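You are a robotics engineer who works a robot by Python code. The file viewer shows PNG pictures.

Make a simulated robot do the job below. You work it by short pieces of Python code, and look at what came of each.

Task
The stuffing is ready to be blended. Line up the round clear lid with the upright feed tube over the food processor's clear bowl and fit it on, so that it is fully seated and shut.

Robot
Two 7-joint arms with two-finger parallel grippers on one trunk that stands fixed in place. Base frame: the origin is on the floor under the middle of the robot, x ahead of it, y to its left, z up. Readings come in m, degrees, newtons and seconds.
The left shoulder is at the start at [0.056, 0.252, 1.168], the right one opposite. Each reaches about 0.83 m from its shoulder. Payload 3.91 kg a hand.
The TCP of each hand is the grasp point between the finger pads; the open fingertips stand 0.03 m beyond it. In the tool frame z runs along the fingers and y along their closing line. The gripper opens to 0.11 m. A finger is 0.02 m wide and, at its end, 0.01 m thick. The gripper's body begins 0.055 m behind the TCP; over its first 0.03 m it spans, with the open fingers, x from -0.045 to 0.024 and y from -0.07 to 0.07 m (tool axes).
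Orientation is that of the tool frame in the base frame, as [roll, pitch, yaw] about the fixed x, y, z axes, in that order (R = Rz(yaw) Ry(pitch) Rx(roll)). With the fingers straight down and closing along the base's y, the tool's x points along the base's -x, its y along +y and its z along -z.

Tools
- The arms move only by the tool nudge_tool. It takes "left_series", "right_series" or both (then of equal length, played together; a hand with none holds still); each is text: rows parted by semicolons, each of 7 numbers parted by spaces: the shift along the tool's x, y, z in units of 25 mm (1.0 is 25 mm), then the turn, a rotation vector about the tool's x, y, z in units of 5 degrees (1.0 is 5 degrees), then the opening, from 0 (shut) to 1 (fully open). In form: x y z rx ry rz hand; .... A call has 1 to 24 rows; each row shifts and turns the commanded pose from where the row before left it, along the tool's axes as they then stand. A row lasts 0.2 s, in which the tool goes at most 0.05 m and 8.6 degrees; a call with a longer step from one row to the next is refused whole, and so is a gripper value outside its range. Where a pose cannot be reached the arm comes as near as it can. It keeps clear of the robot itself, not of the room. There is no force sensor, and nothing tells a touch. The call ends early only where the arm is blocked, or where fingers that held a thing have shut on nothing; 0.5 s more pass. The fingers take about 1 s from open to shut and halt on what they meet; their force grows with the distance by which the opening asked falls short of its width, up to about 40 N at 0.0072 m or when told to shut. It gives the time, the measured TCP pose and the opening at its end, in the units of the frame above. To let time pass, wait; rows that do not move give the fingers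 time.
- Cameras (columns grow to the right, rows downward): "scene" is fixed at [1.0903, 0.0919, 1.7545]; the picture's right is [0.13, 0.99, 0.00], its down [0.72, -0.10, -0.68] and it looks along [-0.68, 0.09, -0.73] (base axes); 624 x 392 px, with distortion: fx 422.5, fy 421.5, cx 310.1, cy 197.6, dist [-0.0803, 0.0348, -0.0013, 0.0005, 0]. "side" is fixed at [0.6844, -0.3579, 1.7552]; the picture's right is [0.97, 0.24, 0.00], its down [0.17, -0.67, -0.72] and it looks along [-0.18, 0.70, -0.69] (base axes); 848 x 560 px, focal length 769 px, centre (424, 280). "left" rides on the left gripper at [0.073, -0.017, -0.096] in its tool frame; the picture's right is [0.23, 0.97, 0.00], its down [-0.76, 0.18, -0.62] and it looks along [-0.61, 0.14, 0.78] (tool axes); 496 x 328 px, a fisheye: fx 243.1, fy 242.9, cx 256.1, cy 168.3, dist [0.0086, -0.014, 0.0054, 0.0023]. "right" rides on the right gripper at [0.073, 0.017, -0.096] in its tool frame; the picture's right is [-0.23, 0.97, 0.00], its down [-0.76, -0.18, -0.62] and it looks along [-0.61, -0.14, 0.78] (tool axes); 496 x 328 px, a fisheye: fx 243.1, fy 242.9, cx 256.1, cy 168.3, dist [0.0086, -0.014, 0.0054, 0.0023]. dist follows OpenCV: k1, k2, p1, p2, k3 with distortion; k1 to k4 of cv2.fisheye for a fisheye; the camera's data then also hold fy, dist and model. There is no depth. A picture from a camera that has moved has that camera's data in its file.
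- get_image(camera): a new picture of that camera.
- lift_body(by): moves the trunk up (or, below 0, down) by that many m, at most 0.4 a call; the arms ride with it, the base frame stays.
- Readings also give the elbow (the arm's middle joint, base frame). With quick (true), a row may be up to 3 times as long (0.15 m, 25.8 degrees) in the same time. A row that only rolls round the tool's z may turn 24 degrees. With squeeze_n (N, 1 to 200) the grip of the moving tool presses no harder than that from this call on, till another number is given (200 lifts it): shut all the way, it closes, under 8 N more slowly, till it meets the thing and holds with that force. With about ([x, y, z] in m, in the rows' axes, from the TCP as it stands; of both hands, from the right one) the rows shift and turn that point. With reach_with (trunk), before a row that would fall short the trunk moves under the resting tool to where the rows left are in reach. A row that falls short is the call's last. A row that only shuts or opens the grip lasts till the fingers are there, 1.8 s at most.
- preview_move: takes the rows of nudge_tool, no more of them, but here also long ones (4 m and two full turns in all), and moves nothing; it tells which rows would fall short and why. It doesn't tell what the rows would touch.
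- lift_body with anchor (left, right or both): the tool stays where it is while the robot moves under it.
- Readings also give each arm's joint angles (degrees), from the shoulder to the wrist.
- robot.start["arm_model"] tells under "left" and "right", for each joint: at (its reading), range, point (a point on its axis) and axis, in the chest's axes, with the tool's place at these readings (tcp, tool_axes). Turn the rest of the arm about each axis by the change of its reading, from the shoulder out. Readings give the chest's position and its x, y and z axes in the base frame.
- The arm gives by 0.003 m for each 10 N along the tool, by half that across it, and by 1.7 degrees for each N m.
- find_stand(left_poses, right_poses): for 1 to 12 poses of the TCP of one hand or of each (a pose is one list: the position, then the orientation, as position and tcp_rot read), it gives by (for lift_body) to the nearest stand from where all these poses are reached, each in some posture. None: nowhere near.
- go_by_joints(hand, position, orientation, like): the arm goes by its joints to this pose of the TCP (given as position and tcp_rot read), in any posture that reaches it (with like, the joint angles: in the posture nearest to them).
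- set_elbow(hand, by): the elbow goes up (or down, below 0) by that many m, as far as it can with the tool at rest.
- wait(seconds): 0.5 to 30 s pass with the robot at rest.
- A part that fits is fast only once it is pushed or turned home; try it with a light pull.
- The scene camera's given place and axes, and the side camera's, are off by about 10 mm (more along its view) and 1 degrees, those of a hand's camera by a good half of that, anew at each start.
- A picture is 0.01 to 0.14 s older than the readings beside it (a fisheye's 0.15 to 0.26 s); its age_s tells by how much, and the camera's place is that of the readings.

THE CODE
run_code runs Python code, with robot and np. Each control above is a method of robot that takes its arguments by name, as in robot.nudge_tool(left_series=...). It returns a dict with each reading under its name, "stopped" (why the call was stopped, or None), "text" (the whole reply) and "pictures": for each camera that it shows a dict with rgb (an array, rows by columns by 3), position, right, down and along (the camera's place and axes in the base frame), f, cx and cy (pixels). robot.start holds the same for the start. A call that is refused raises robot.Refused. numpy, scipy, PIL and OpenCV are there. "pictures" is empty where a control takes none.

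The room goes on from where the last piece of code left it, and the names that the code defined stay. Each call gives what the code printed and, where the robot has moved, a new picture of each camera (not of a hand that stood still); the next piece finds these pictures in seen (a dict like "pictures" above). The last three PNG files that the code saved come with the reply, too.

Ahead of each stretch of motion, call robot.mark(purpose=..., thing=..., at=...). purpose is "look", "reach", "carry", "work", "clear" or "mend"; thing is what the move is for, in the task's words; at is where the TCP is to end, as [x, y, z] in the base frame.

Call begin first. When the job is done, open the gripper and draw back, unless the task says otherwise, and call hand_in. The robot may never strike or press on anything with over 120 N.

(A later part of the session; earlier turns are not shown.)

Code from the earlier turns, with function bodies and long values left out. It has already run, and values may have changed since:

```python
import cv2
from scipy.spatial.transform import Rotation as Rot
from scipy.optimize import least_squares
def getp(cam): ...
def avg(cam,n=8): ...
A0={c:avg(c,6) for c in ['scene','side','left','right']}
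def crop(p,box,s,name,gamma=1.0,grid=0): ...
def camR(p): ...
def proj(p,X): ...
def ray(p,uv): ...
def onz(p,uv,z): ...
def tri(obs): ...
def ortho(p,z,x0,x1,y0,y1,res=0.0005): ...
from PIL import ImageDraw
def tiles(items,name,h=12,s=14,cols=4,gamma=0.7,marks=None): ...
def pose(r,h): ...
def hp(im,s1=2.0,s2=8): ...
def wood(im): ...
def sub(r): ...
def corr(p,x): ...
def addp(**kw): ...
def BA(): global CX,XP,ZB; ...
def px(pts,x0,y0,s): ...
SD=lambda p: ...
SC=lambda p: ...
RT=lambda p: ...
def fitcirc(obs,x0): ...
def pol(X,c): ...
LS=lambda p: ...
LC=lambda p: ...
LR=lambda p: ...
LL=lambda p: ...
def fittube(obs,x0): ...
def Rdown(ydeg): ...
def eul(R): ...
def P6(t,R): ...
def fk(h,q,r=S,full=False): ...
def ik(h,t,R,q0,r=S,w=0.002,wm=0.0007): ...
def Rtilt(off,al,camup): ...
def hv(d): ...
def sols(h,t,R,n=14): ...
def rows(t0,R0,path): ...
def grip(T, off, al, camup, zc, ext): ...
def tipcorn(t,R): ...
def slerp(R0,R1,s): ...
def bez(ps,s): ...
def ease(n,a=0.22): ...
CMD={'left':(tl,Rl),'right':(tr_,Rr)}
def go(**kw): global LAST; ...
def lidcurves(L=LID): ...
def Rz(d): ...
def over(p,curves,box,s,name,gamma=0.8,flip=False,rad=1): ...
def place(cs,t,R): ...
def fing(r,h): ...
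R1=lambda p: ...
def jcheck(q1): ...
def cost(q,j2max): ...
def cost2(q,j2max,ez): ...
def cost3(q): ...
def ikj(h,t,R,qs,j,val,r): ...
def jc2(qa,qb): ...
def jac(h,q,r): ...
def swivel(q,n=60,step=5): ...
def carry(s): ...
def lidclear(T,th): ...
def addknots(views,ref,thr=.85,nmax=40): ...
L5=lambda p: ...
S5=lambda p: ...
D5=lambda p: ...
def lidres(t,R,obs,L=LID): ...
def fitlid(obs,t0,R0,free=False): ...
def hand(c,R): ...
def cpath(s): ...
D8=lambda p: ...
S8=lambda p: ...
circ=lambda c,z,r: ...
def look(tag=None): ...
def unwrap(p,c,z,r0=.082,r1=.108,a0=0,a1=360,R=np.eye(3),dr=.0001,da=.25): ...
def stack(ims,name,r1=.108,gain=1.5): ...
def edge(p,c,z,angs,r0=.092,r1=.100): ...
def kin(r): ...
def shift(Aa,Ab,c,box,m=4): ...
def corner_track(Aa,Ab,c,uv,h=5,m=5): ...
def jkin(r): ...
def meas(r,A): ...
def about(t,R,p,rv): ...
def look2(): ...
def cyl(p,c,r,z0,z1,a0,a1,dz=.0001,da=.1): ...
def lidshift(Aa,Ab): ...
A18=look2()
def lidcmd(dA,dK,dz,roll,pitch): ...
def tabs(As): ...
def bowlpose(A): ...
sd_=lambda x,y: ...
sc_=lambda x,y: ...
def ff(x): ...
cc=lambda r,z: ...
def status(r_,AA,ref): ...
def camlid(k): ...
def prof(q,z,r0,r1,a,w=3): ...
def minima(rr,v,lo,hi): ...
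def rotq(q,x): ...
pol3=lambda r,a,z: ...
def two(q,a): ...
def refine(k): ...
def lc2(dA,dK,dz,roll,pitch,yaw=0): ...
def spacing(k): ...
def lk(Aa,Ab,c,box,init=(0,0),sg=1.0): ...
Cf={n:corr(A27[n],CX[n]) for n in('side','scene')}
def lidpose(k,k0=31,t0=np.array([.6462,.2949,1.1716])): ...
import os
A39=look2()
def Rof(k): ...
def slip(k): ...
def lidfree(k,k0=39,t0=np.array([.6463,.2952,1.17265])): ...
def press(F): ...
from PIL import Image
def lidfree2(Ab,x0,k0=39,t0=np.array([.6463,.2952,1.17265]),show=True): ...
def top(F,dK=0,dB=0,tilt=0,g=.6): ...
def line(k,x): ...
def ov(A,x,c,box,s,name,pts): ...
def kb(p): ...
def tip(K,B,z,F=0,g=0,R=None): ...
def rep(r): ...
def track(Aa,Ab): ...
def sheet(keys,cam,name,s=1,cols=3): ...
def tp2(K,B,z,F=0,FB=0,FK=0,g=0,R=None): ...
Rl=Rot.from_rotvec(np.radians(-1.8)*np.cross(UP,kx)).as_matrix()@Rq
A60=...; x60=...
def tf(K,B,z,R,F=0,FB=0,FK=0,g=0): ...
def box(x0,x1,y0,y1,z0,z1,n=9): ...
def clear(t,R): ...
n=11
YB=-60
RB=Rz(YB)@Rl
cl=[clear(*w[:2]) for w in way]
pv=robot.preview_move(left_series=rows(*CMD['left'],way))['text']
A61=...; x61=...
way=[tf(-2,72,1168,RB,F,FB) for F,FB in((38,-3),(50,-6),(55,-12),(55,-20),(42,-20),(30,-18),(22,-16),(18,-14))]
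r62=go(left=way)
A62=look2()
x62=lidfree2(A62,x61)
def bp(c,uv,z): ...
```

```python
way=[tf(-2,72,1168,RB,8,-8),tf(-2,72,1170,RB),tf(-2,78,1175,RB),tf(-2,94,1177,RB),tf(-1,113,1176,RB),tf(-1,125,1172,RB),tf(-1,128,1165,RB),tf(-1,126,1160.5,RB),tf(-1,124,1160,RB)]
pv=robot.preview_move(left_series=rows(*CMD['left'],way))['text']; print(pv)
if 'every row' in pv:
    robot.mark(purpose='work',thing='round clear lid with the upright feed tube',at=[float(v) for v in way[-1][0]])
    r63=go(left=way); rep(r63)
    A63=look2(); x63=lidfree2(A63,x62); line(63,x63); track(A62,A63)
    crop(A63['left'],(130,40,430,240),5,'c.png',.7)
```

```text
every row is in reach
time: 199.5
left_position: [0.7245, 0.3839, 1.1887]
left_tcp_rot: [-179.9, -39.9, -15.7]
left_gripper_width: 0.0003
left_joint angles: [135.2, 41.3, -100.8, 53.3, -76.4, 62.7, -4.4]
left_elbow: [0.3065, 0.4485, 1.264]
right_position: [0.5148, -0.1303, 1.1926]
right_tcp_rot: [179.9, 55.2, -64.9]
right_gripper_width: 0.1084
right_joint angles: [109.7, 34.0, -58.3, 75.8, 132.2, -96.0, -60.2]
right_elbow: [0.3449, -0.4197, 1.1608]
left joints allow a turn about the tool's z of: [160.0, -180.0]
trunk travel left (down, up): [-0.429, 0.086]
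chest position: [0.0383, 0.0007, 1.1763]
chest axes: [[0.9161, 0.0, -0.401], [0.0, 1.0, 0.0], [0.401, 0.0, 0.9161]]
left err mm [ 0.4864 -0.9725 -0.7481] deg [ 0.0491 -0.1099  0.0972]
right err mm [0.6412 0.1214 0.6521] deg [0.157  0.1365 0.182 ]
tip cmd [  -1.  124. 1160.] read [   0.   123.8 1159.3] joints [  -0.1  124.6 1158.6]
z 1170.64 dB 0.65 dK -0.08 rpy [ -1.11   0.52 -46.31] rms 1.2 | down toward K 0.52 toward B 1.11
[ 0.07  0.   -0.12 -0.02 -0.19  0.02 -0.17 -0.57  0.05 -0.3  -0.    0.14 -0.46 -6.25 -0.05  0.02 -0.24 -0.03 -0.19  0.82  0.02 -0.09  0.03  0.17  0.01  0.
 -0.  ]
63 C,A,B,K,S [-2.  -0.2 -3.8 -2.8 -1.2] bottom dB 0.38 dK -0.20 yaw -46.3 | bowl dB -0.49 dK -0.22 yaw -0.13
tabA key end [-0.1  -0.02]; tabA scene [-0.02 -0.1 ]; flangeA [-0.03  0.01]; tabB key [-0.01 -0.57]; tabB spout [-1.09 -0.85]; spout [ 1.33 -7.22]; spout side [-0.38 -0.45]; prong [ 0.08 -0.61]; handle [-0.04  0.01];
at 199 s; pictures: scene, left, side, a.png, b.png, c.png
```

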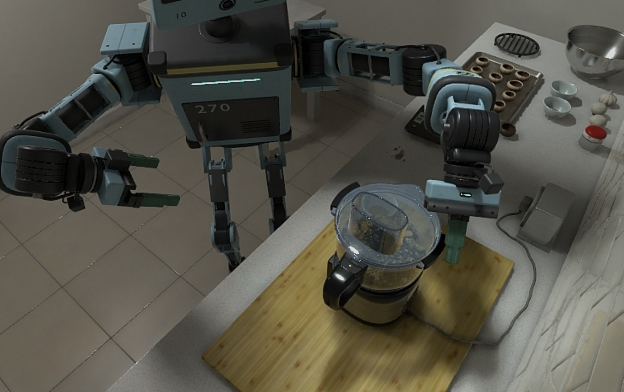

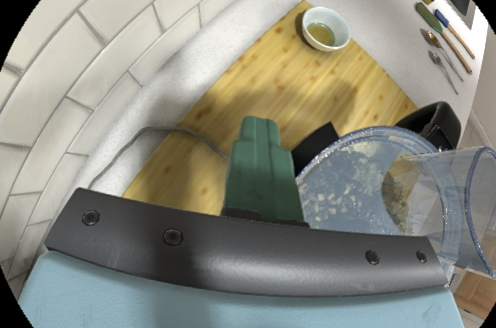

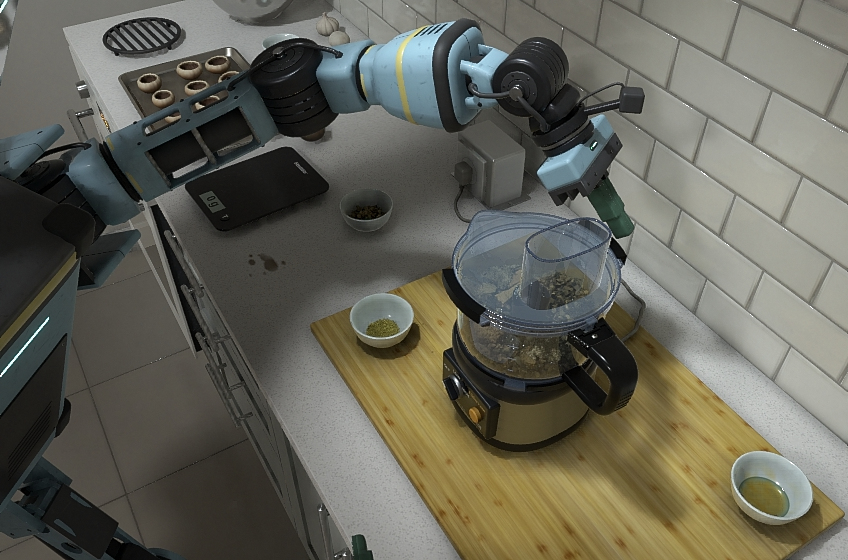

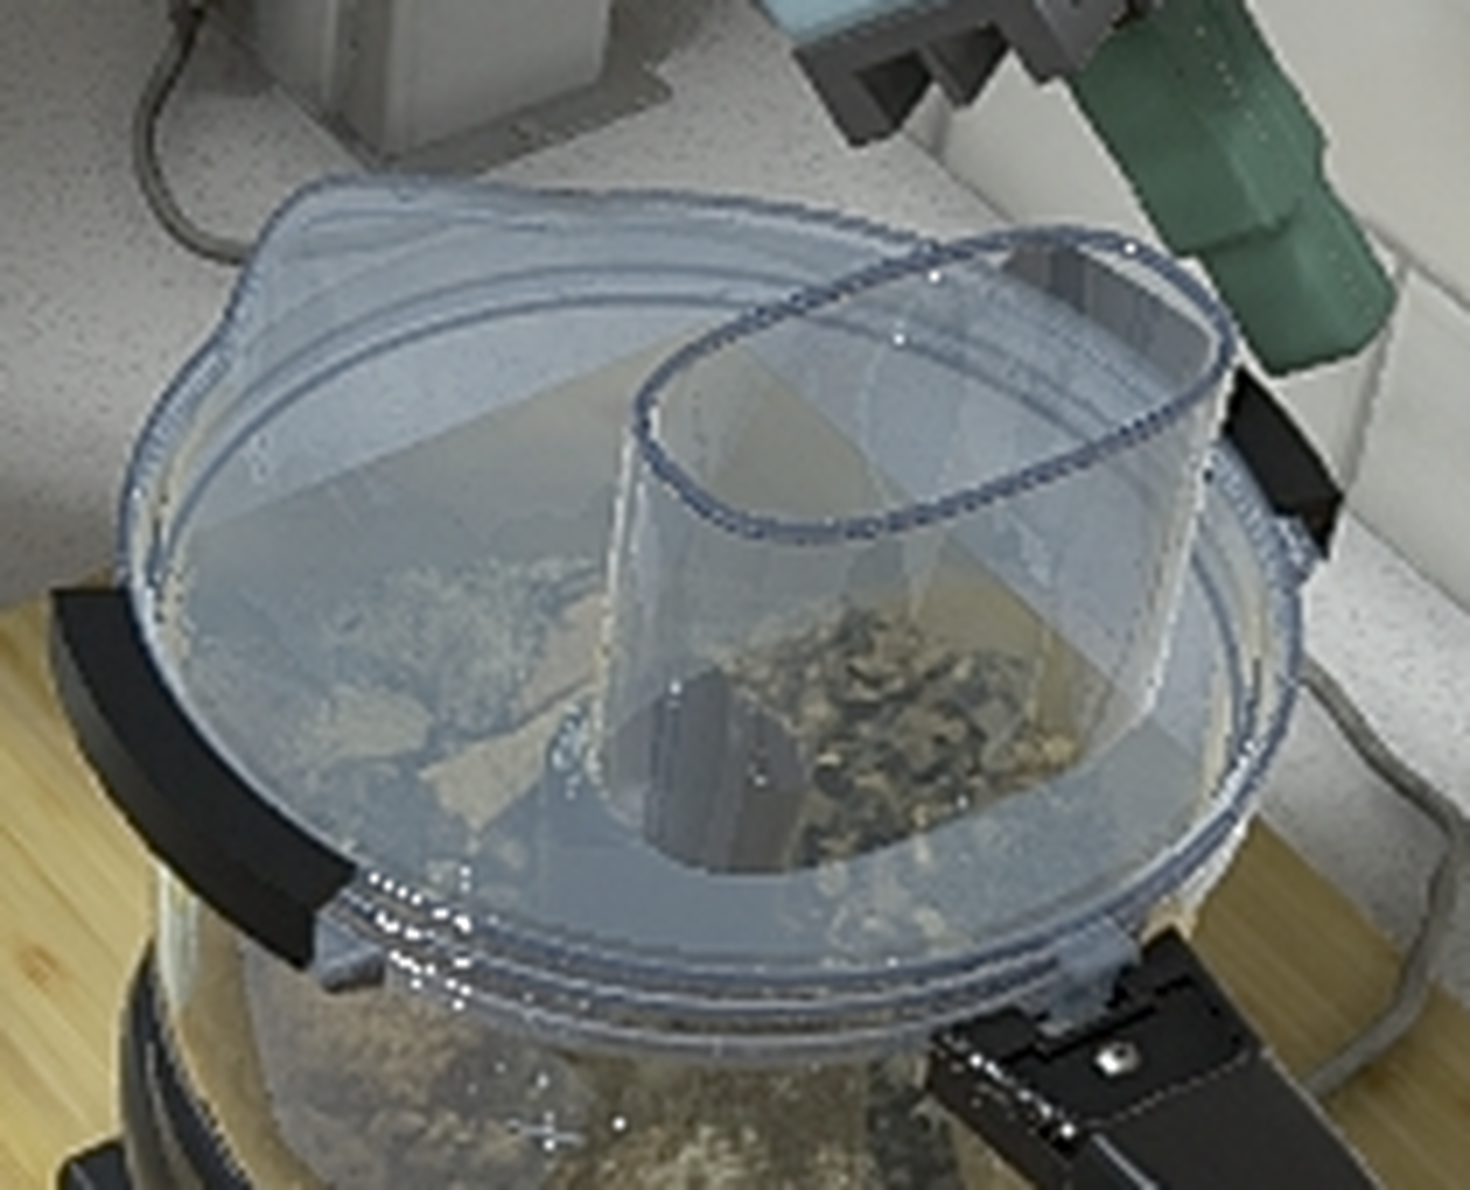

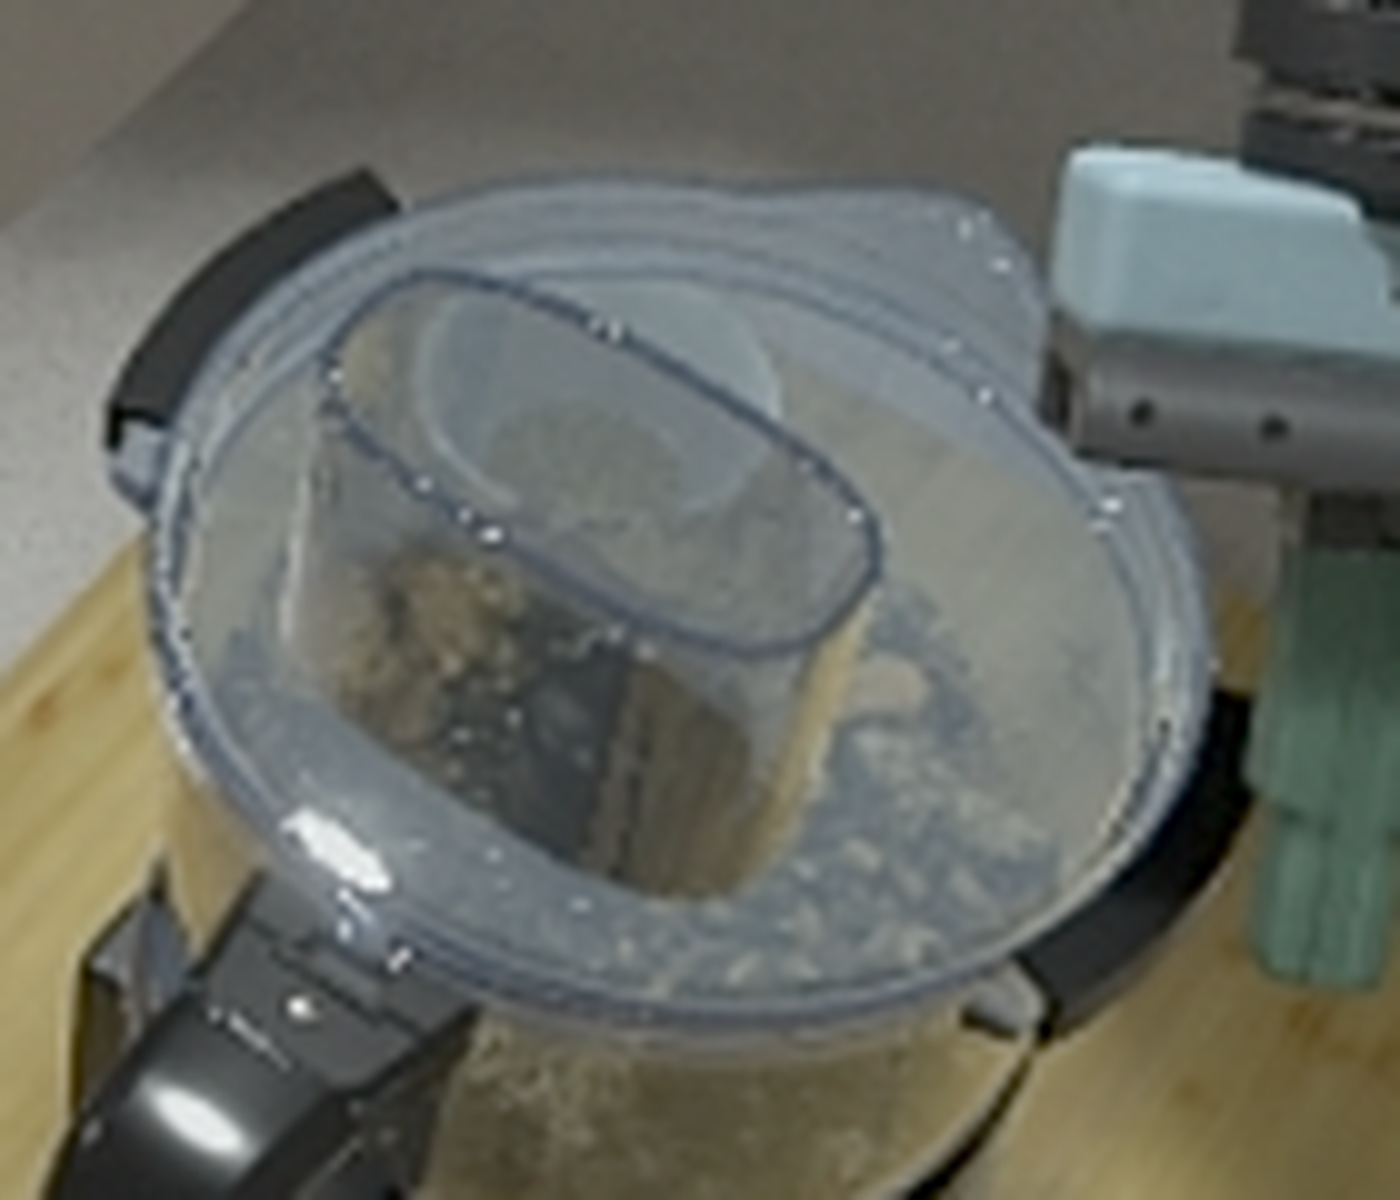

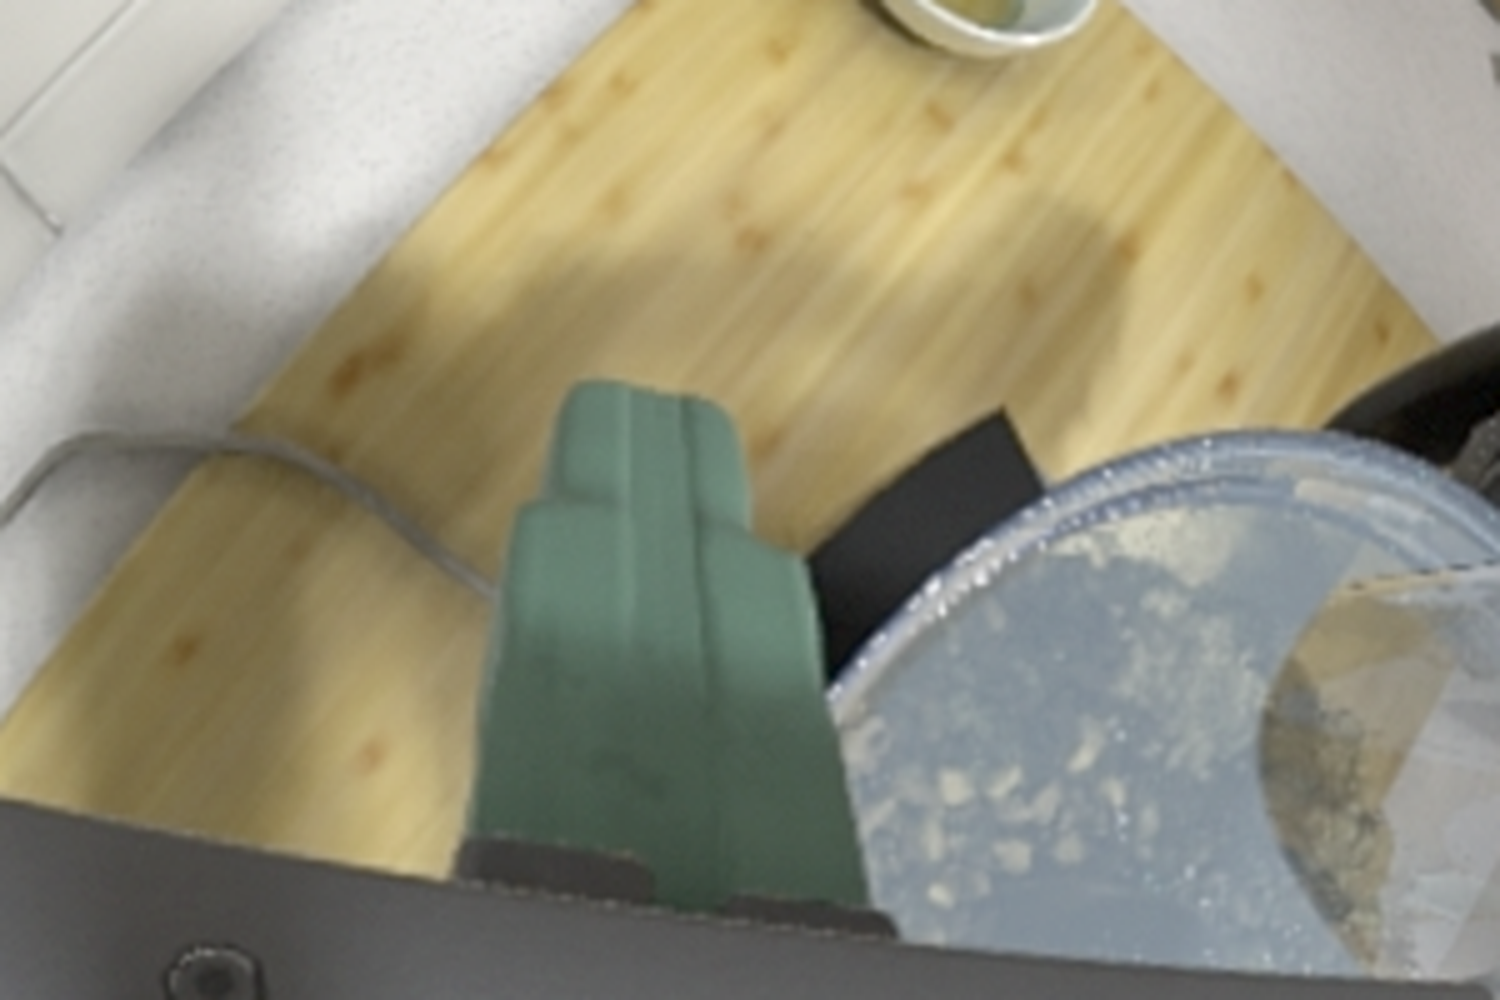

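```python
def polar(p,c,cen,R,z,a0,a1,r0=84,r1=114,sa=18,sr=8,gam=.6):
    a=np.radians(np.arange(a0,a1,1/sa)); r=np.arange(r1,r0,-1/sr); Aa,Rr=np.meshgrid(a,r)
    X=np.stack([Rr*np.cos(Aa),Rr*np.sin(Aa),0*Aa+z],-1).reshape(-1,3)@R.T+cen
    uv=proj(Cf[c],X/1000).reshape(*Aa.shape,2).astype(np.float32)
    im=cv2.remap(p[c]['rgb'],uv[...,0],uv[...,1],cv2.INTER_LANCZOS4); im=Image.fromarray((255*(im/255.)**gam).astype(np.uint8)); d=ImageDraw.Draw(im)
    m=(a0+a1)/2
    for t in range(-35,36,5):
        x=(m+t-a0)*sa; d.line([x,0,x,14],fill=(255,0,0)); d.line([x,im.height-10,x,im.height],fill=(255,0,0)); d.text((x+2,12),str(t),fill=(255,0,0))
        for rr in (92,104): d.ellipse([x-1,(r1-rr)*sr-1,x+1,(r1-rr)*sr+1],fill=(255,0,0))
    return im
def vst(ims,name):
    out=Image.new('RGB',(ims[0].width,sum(i.height+4 for i in ims))); y=0
    for i in ims: out.paste(i,(0,y)); y+=i.height+4
    out.save(name)
Rb_=Rz(-46.2); cb=np.array([646.5,295.1,0]); Rlid=Rot.from_euler('xyz',x63[3:],degrees=True).as_matrix()
for m,nm in((-90,'a.png'),(90,'b.png')):
    vst([f for c in('side','scene') for f in(polar(A0,c,cb,Rb_,1158,m-40,m+40),polar(A63 if (c=='side' or m<0) else A60,c,x63[:3],Rlid,0,m-40,m+40))],nm)
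vst([f for c in('side','scene') for f in(polar(A0,c,cb,Rb_,1156,-40,40),polar(A63,c,x63[:3],Rlid,0,-40,40))],'c.png')
```

```text
at 199 s; pictures: a.png, b.png, c.png
```

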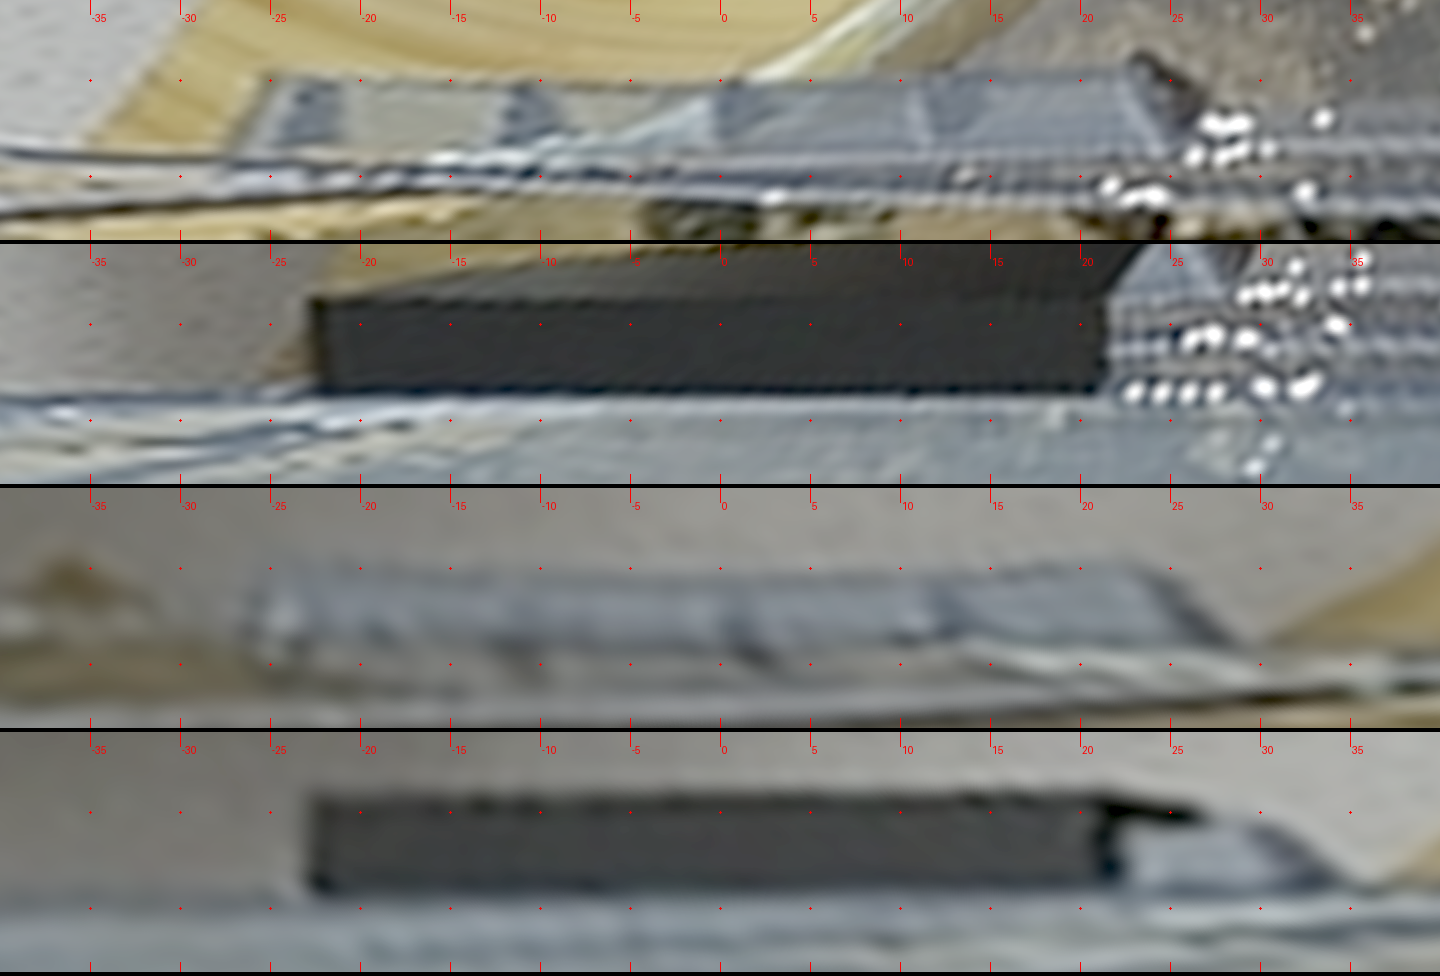

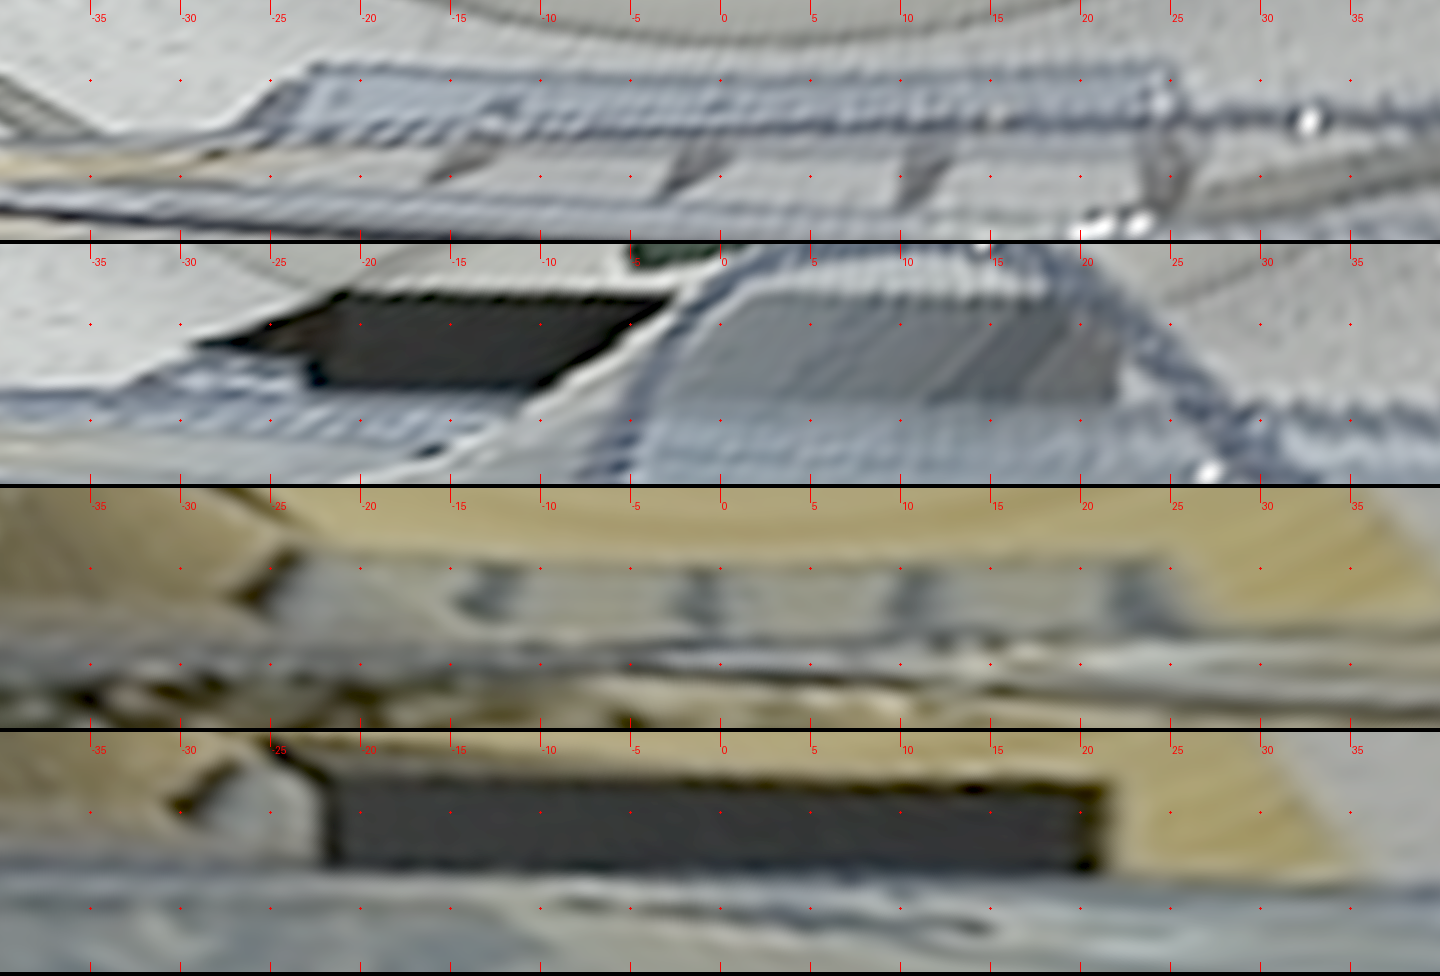

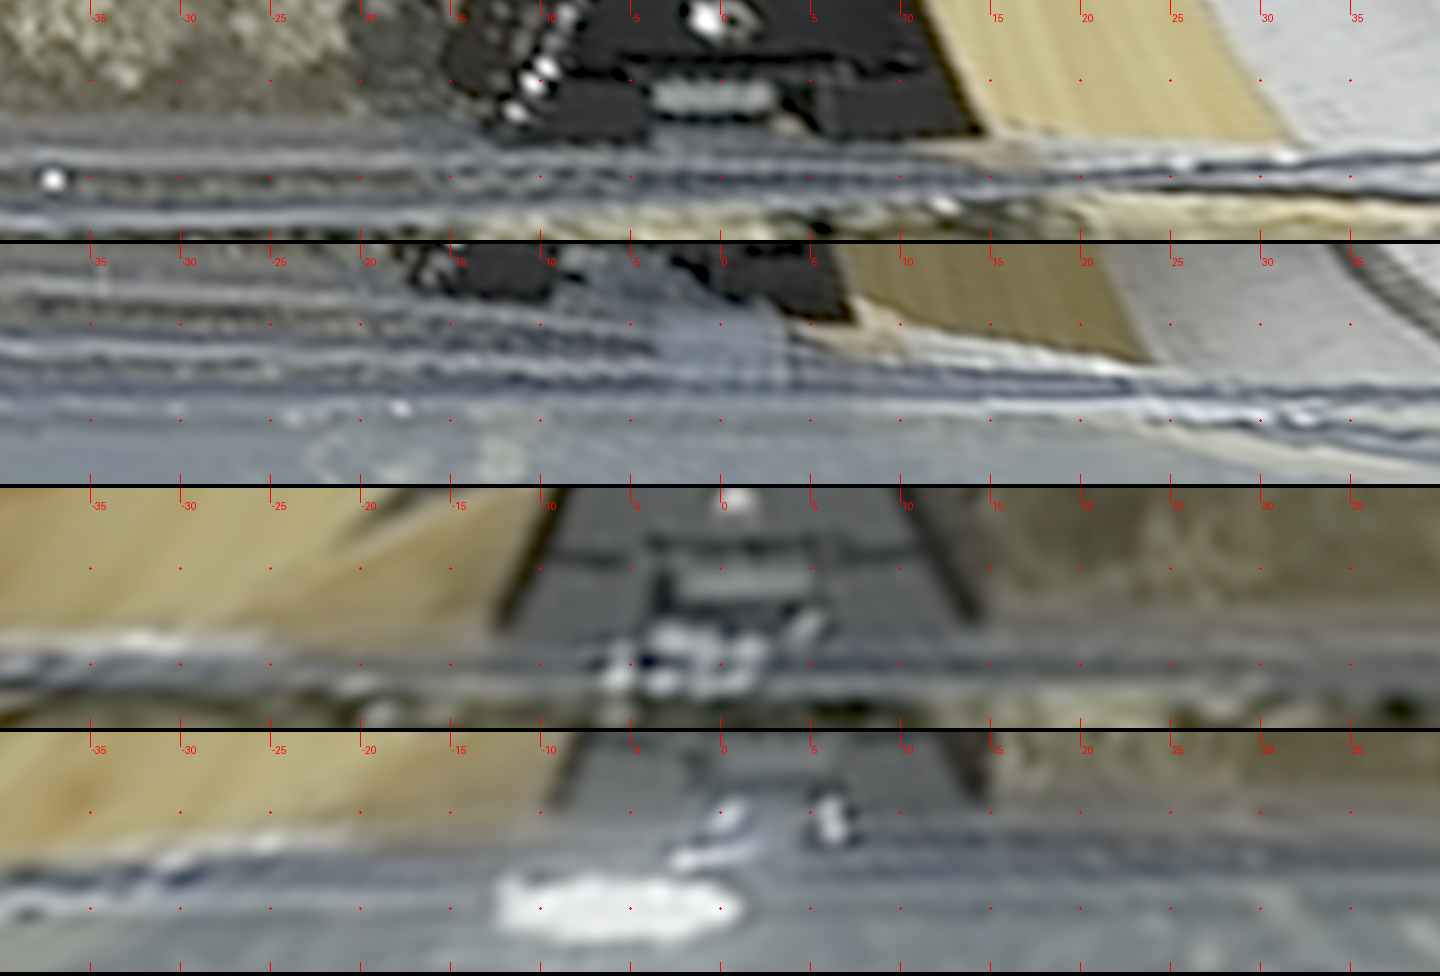

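```python
way=[tf(-1,122,1160,RB),tf(-1,120.5,1160,RB),tf(-1,120.3,1160,RB,1,-4),tf(-1,120.3,1159,RB,4,-8),tf(-1,120.2,1158,RB,7,-11),tf(-1,120,1157.8,RB,9,-13)]
r64=go(left=way); rep(r64)
A64=look2(); x64=lidfree2(A64,x62); line(64,x64); track(A63,A64); print(bowlpose(A64))
tabs([A39,A62,A63,A64]); os.remove('b.png')
```

```text
time: 200.8
left_position: [0.7214, 0.3804, 1.1869]
left_tcp_rot: [-179.9, -40.2, -15.6]
left_gripper_width: 0.0003
left_joint angles: [135.5, 42.3, -101.1, 56.1, -77.3, 61.9, -2.4]
left_elbow: [0.3035, 0.4564, 1.262]
right_position: [0.5148, -0.1304, 1.1924]
right_tcp_rot: [179.9, 55.2, -64.9]
right_gripper_width: 0.1084
right_joint angles: [109.7, 34.0, -58.3, 75.8, 132.2, -96.0, -60.3]
right_elbow: [0.3449, -0.4197, 1.1608]
left joints allow a turn about the tool's z of: [170.0, -180.0]
trunk travel left (down, up): [-0.429, 0.086]
chest position: [0.0382, 0.0006, 1.1763]
chest axes: [[0.9161, 0.0001, -0.4009], [0.0, 1.0, 0.0001], [0.4009, -0.0001, 0.9161]]
left err mm [ 1.7728 -0.0344  1.4143] deg [-0.032  -0.3986  0.1974]
right err mm [0.6412 0.0214 0.4521] deg [0.157  0.1365 0.182 ]
tip cmd [  -0.8  117.8 1156. ] read [   0.6  119.2 1157.5] joints [   1.   119.  1157.3]
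z 1170.25 dB 0.81 dK -0.07 rpy [ -1.19   0.28 -46.42] rms 2.12 | down toward K 0.28 toward B 1.19
[ 0.01  0.12 -0.14  0.14 -0.32 -0.04  4.23 -6.97  0.19 -0.12  0.01  0.05 -1.19 -7.56 -0.08 -0.08 -0.93 -0.   -0.32  0.97  0.03 -0.1   0.02  0.17  0.   -0.
 -0.  ]
64 C,A,B,K,S [-2.4 -0.4 -4.4 -2.8 -2. ] bottom dB 0.52 dK -0.14 yaw -46.4 | bowl dB -0.50 dK -0.23 yaw -0.13
tabA key end [0.13 0.02]; tabA scene [-0.   -0.03]; flangeA [0.02 0.  ]; tabB key [ 0.04 -0.01]; tabB spout [-2.57  6.02]; spout [-3.36 -0.87]; spout side [0.05 0.06]; prong [ 0.09 -0.03]; handle [-0. -0.]; 
(array([-0.52, -0.18, -0.13]), 0.22, 'wall px', np.float64(-0.05), np.float64(-0.57))
at 201 s; pictures: scene, left, side, a.png, c.png
```

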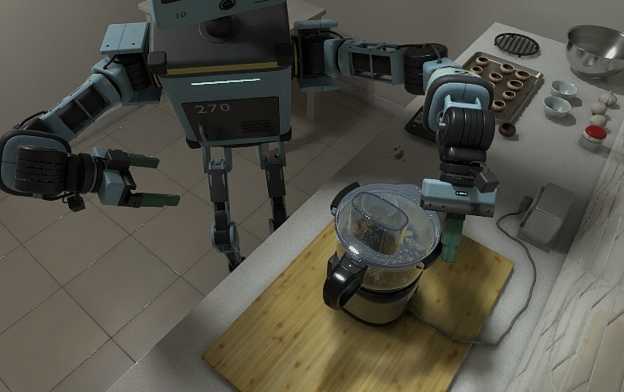

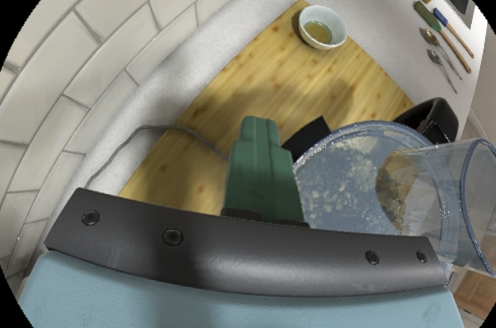

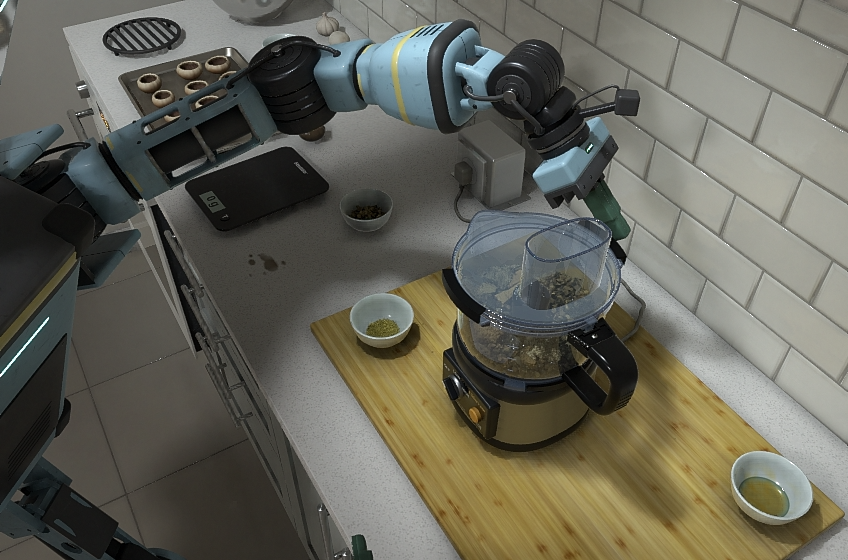

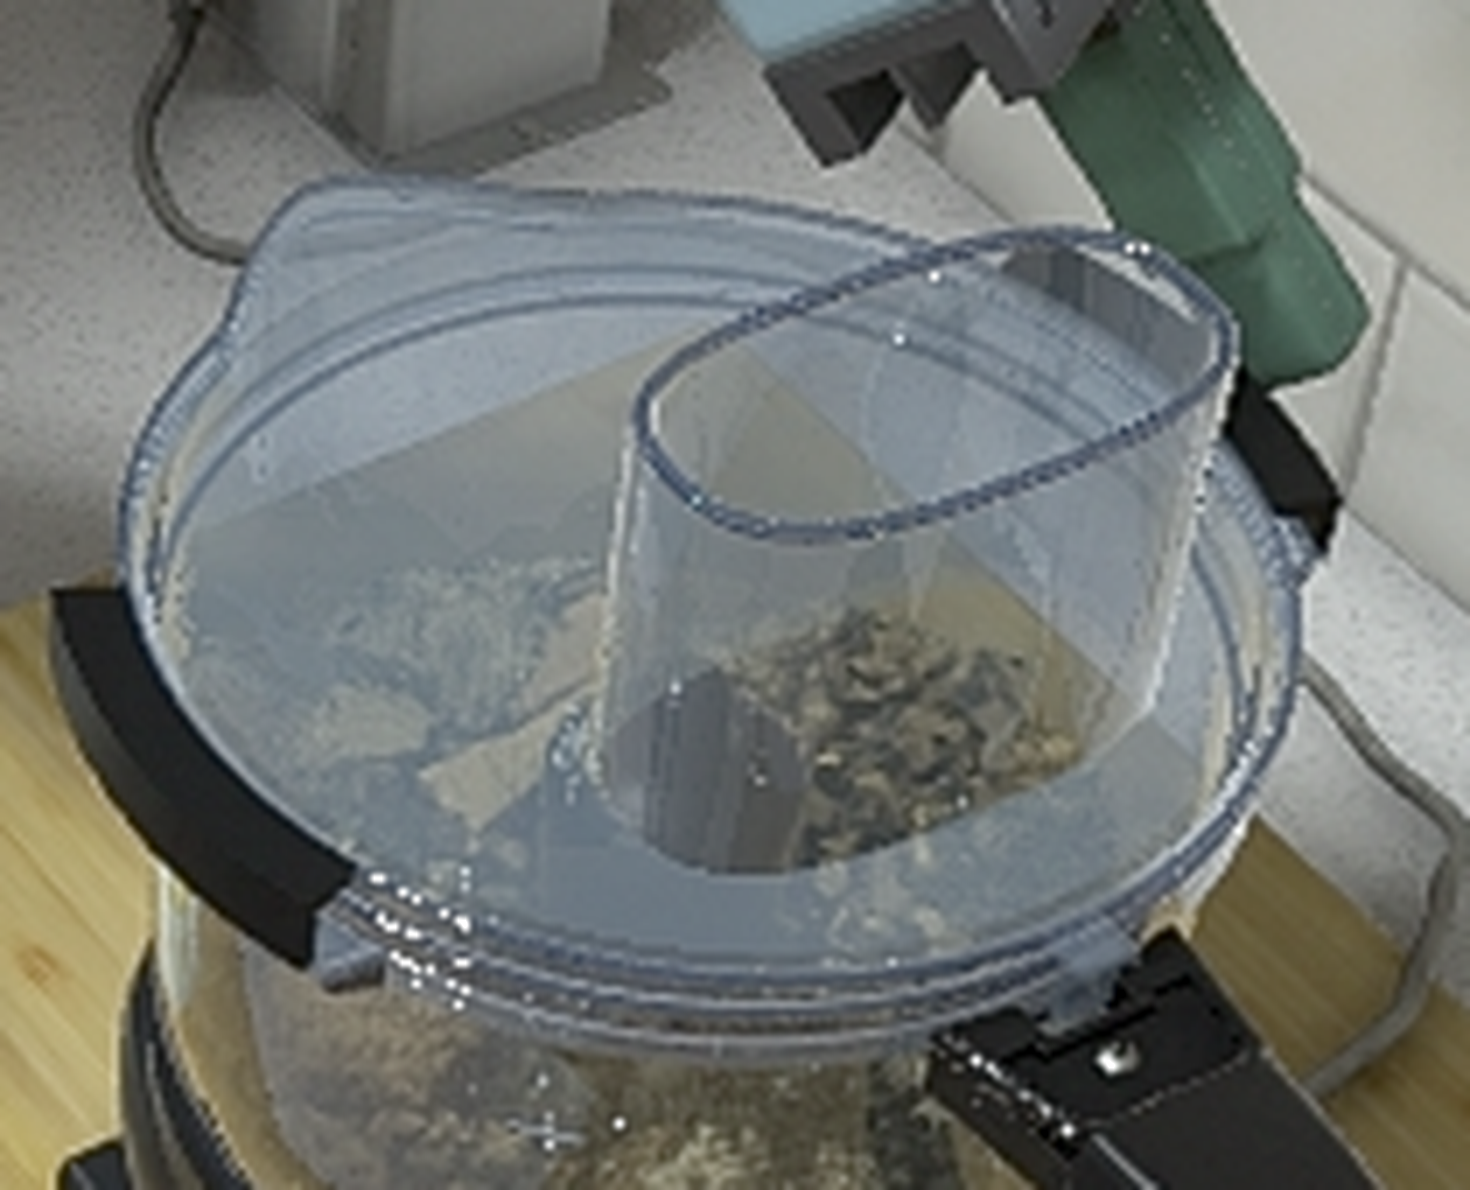

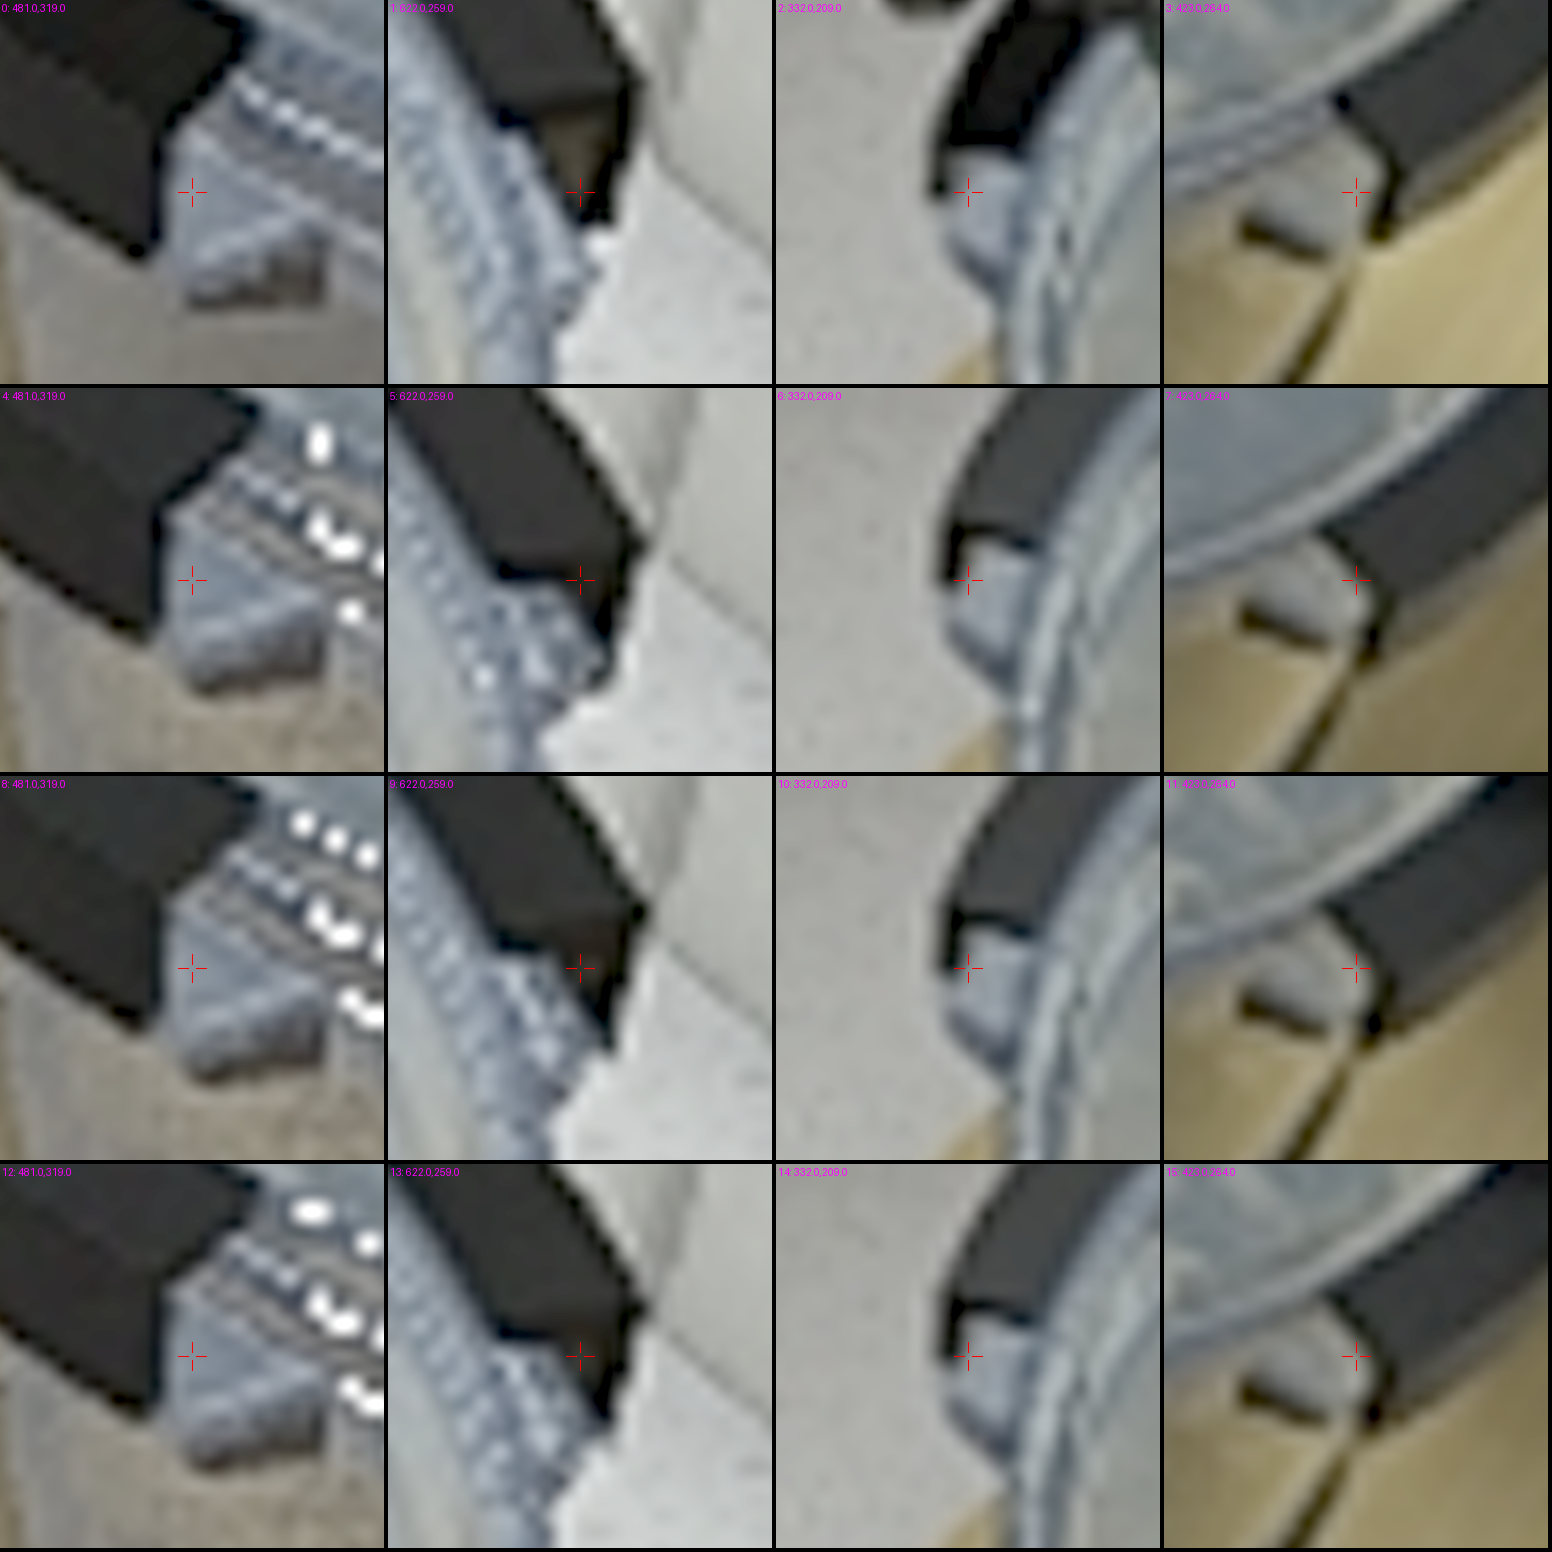

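```python
tiles([(A[n],uv) for n,uv in(('side',(622,259)),('scene',(427,262)),('side',(583,223))) for A in (A39,A62,A63,A64)],'a.png',h=10,s=20,gamma=.5)
def dimg(Aa,Ab,c,b,s):
    d=(Ab[c]['flt'].mean(2)/Ab[c]['flt'].mean()-Aa[c]['flt'].mean(2)/Aa[c]['flt'].mean())*250+128
    return Image.fromarray(np.clip(d,0,255).astype(np.uint8)).crop(b).resize(((b[2]-b[0])*s,(b[3]-b[1])*s),Image.BICUBIC)
dimg(A63,A64,'side',(435,185,655,355),7).save('b.png'); dimg(A63,A64,'scene',(320,165,470,285),10).save('c.png')
```

```text
at 201 s; pictures: a.png, b.png, c.png
```

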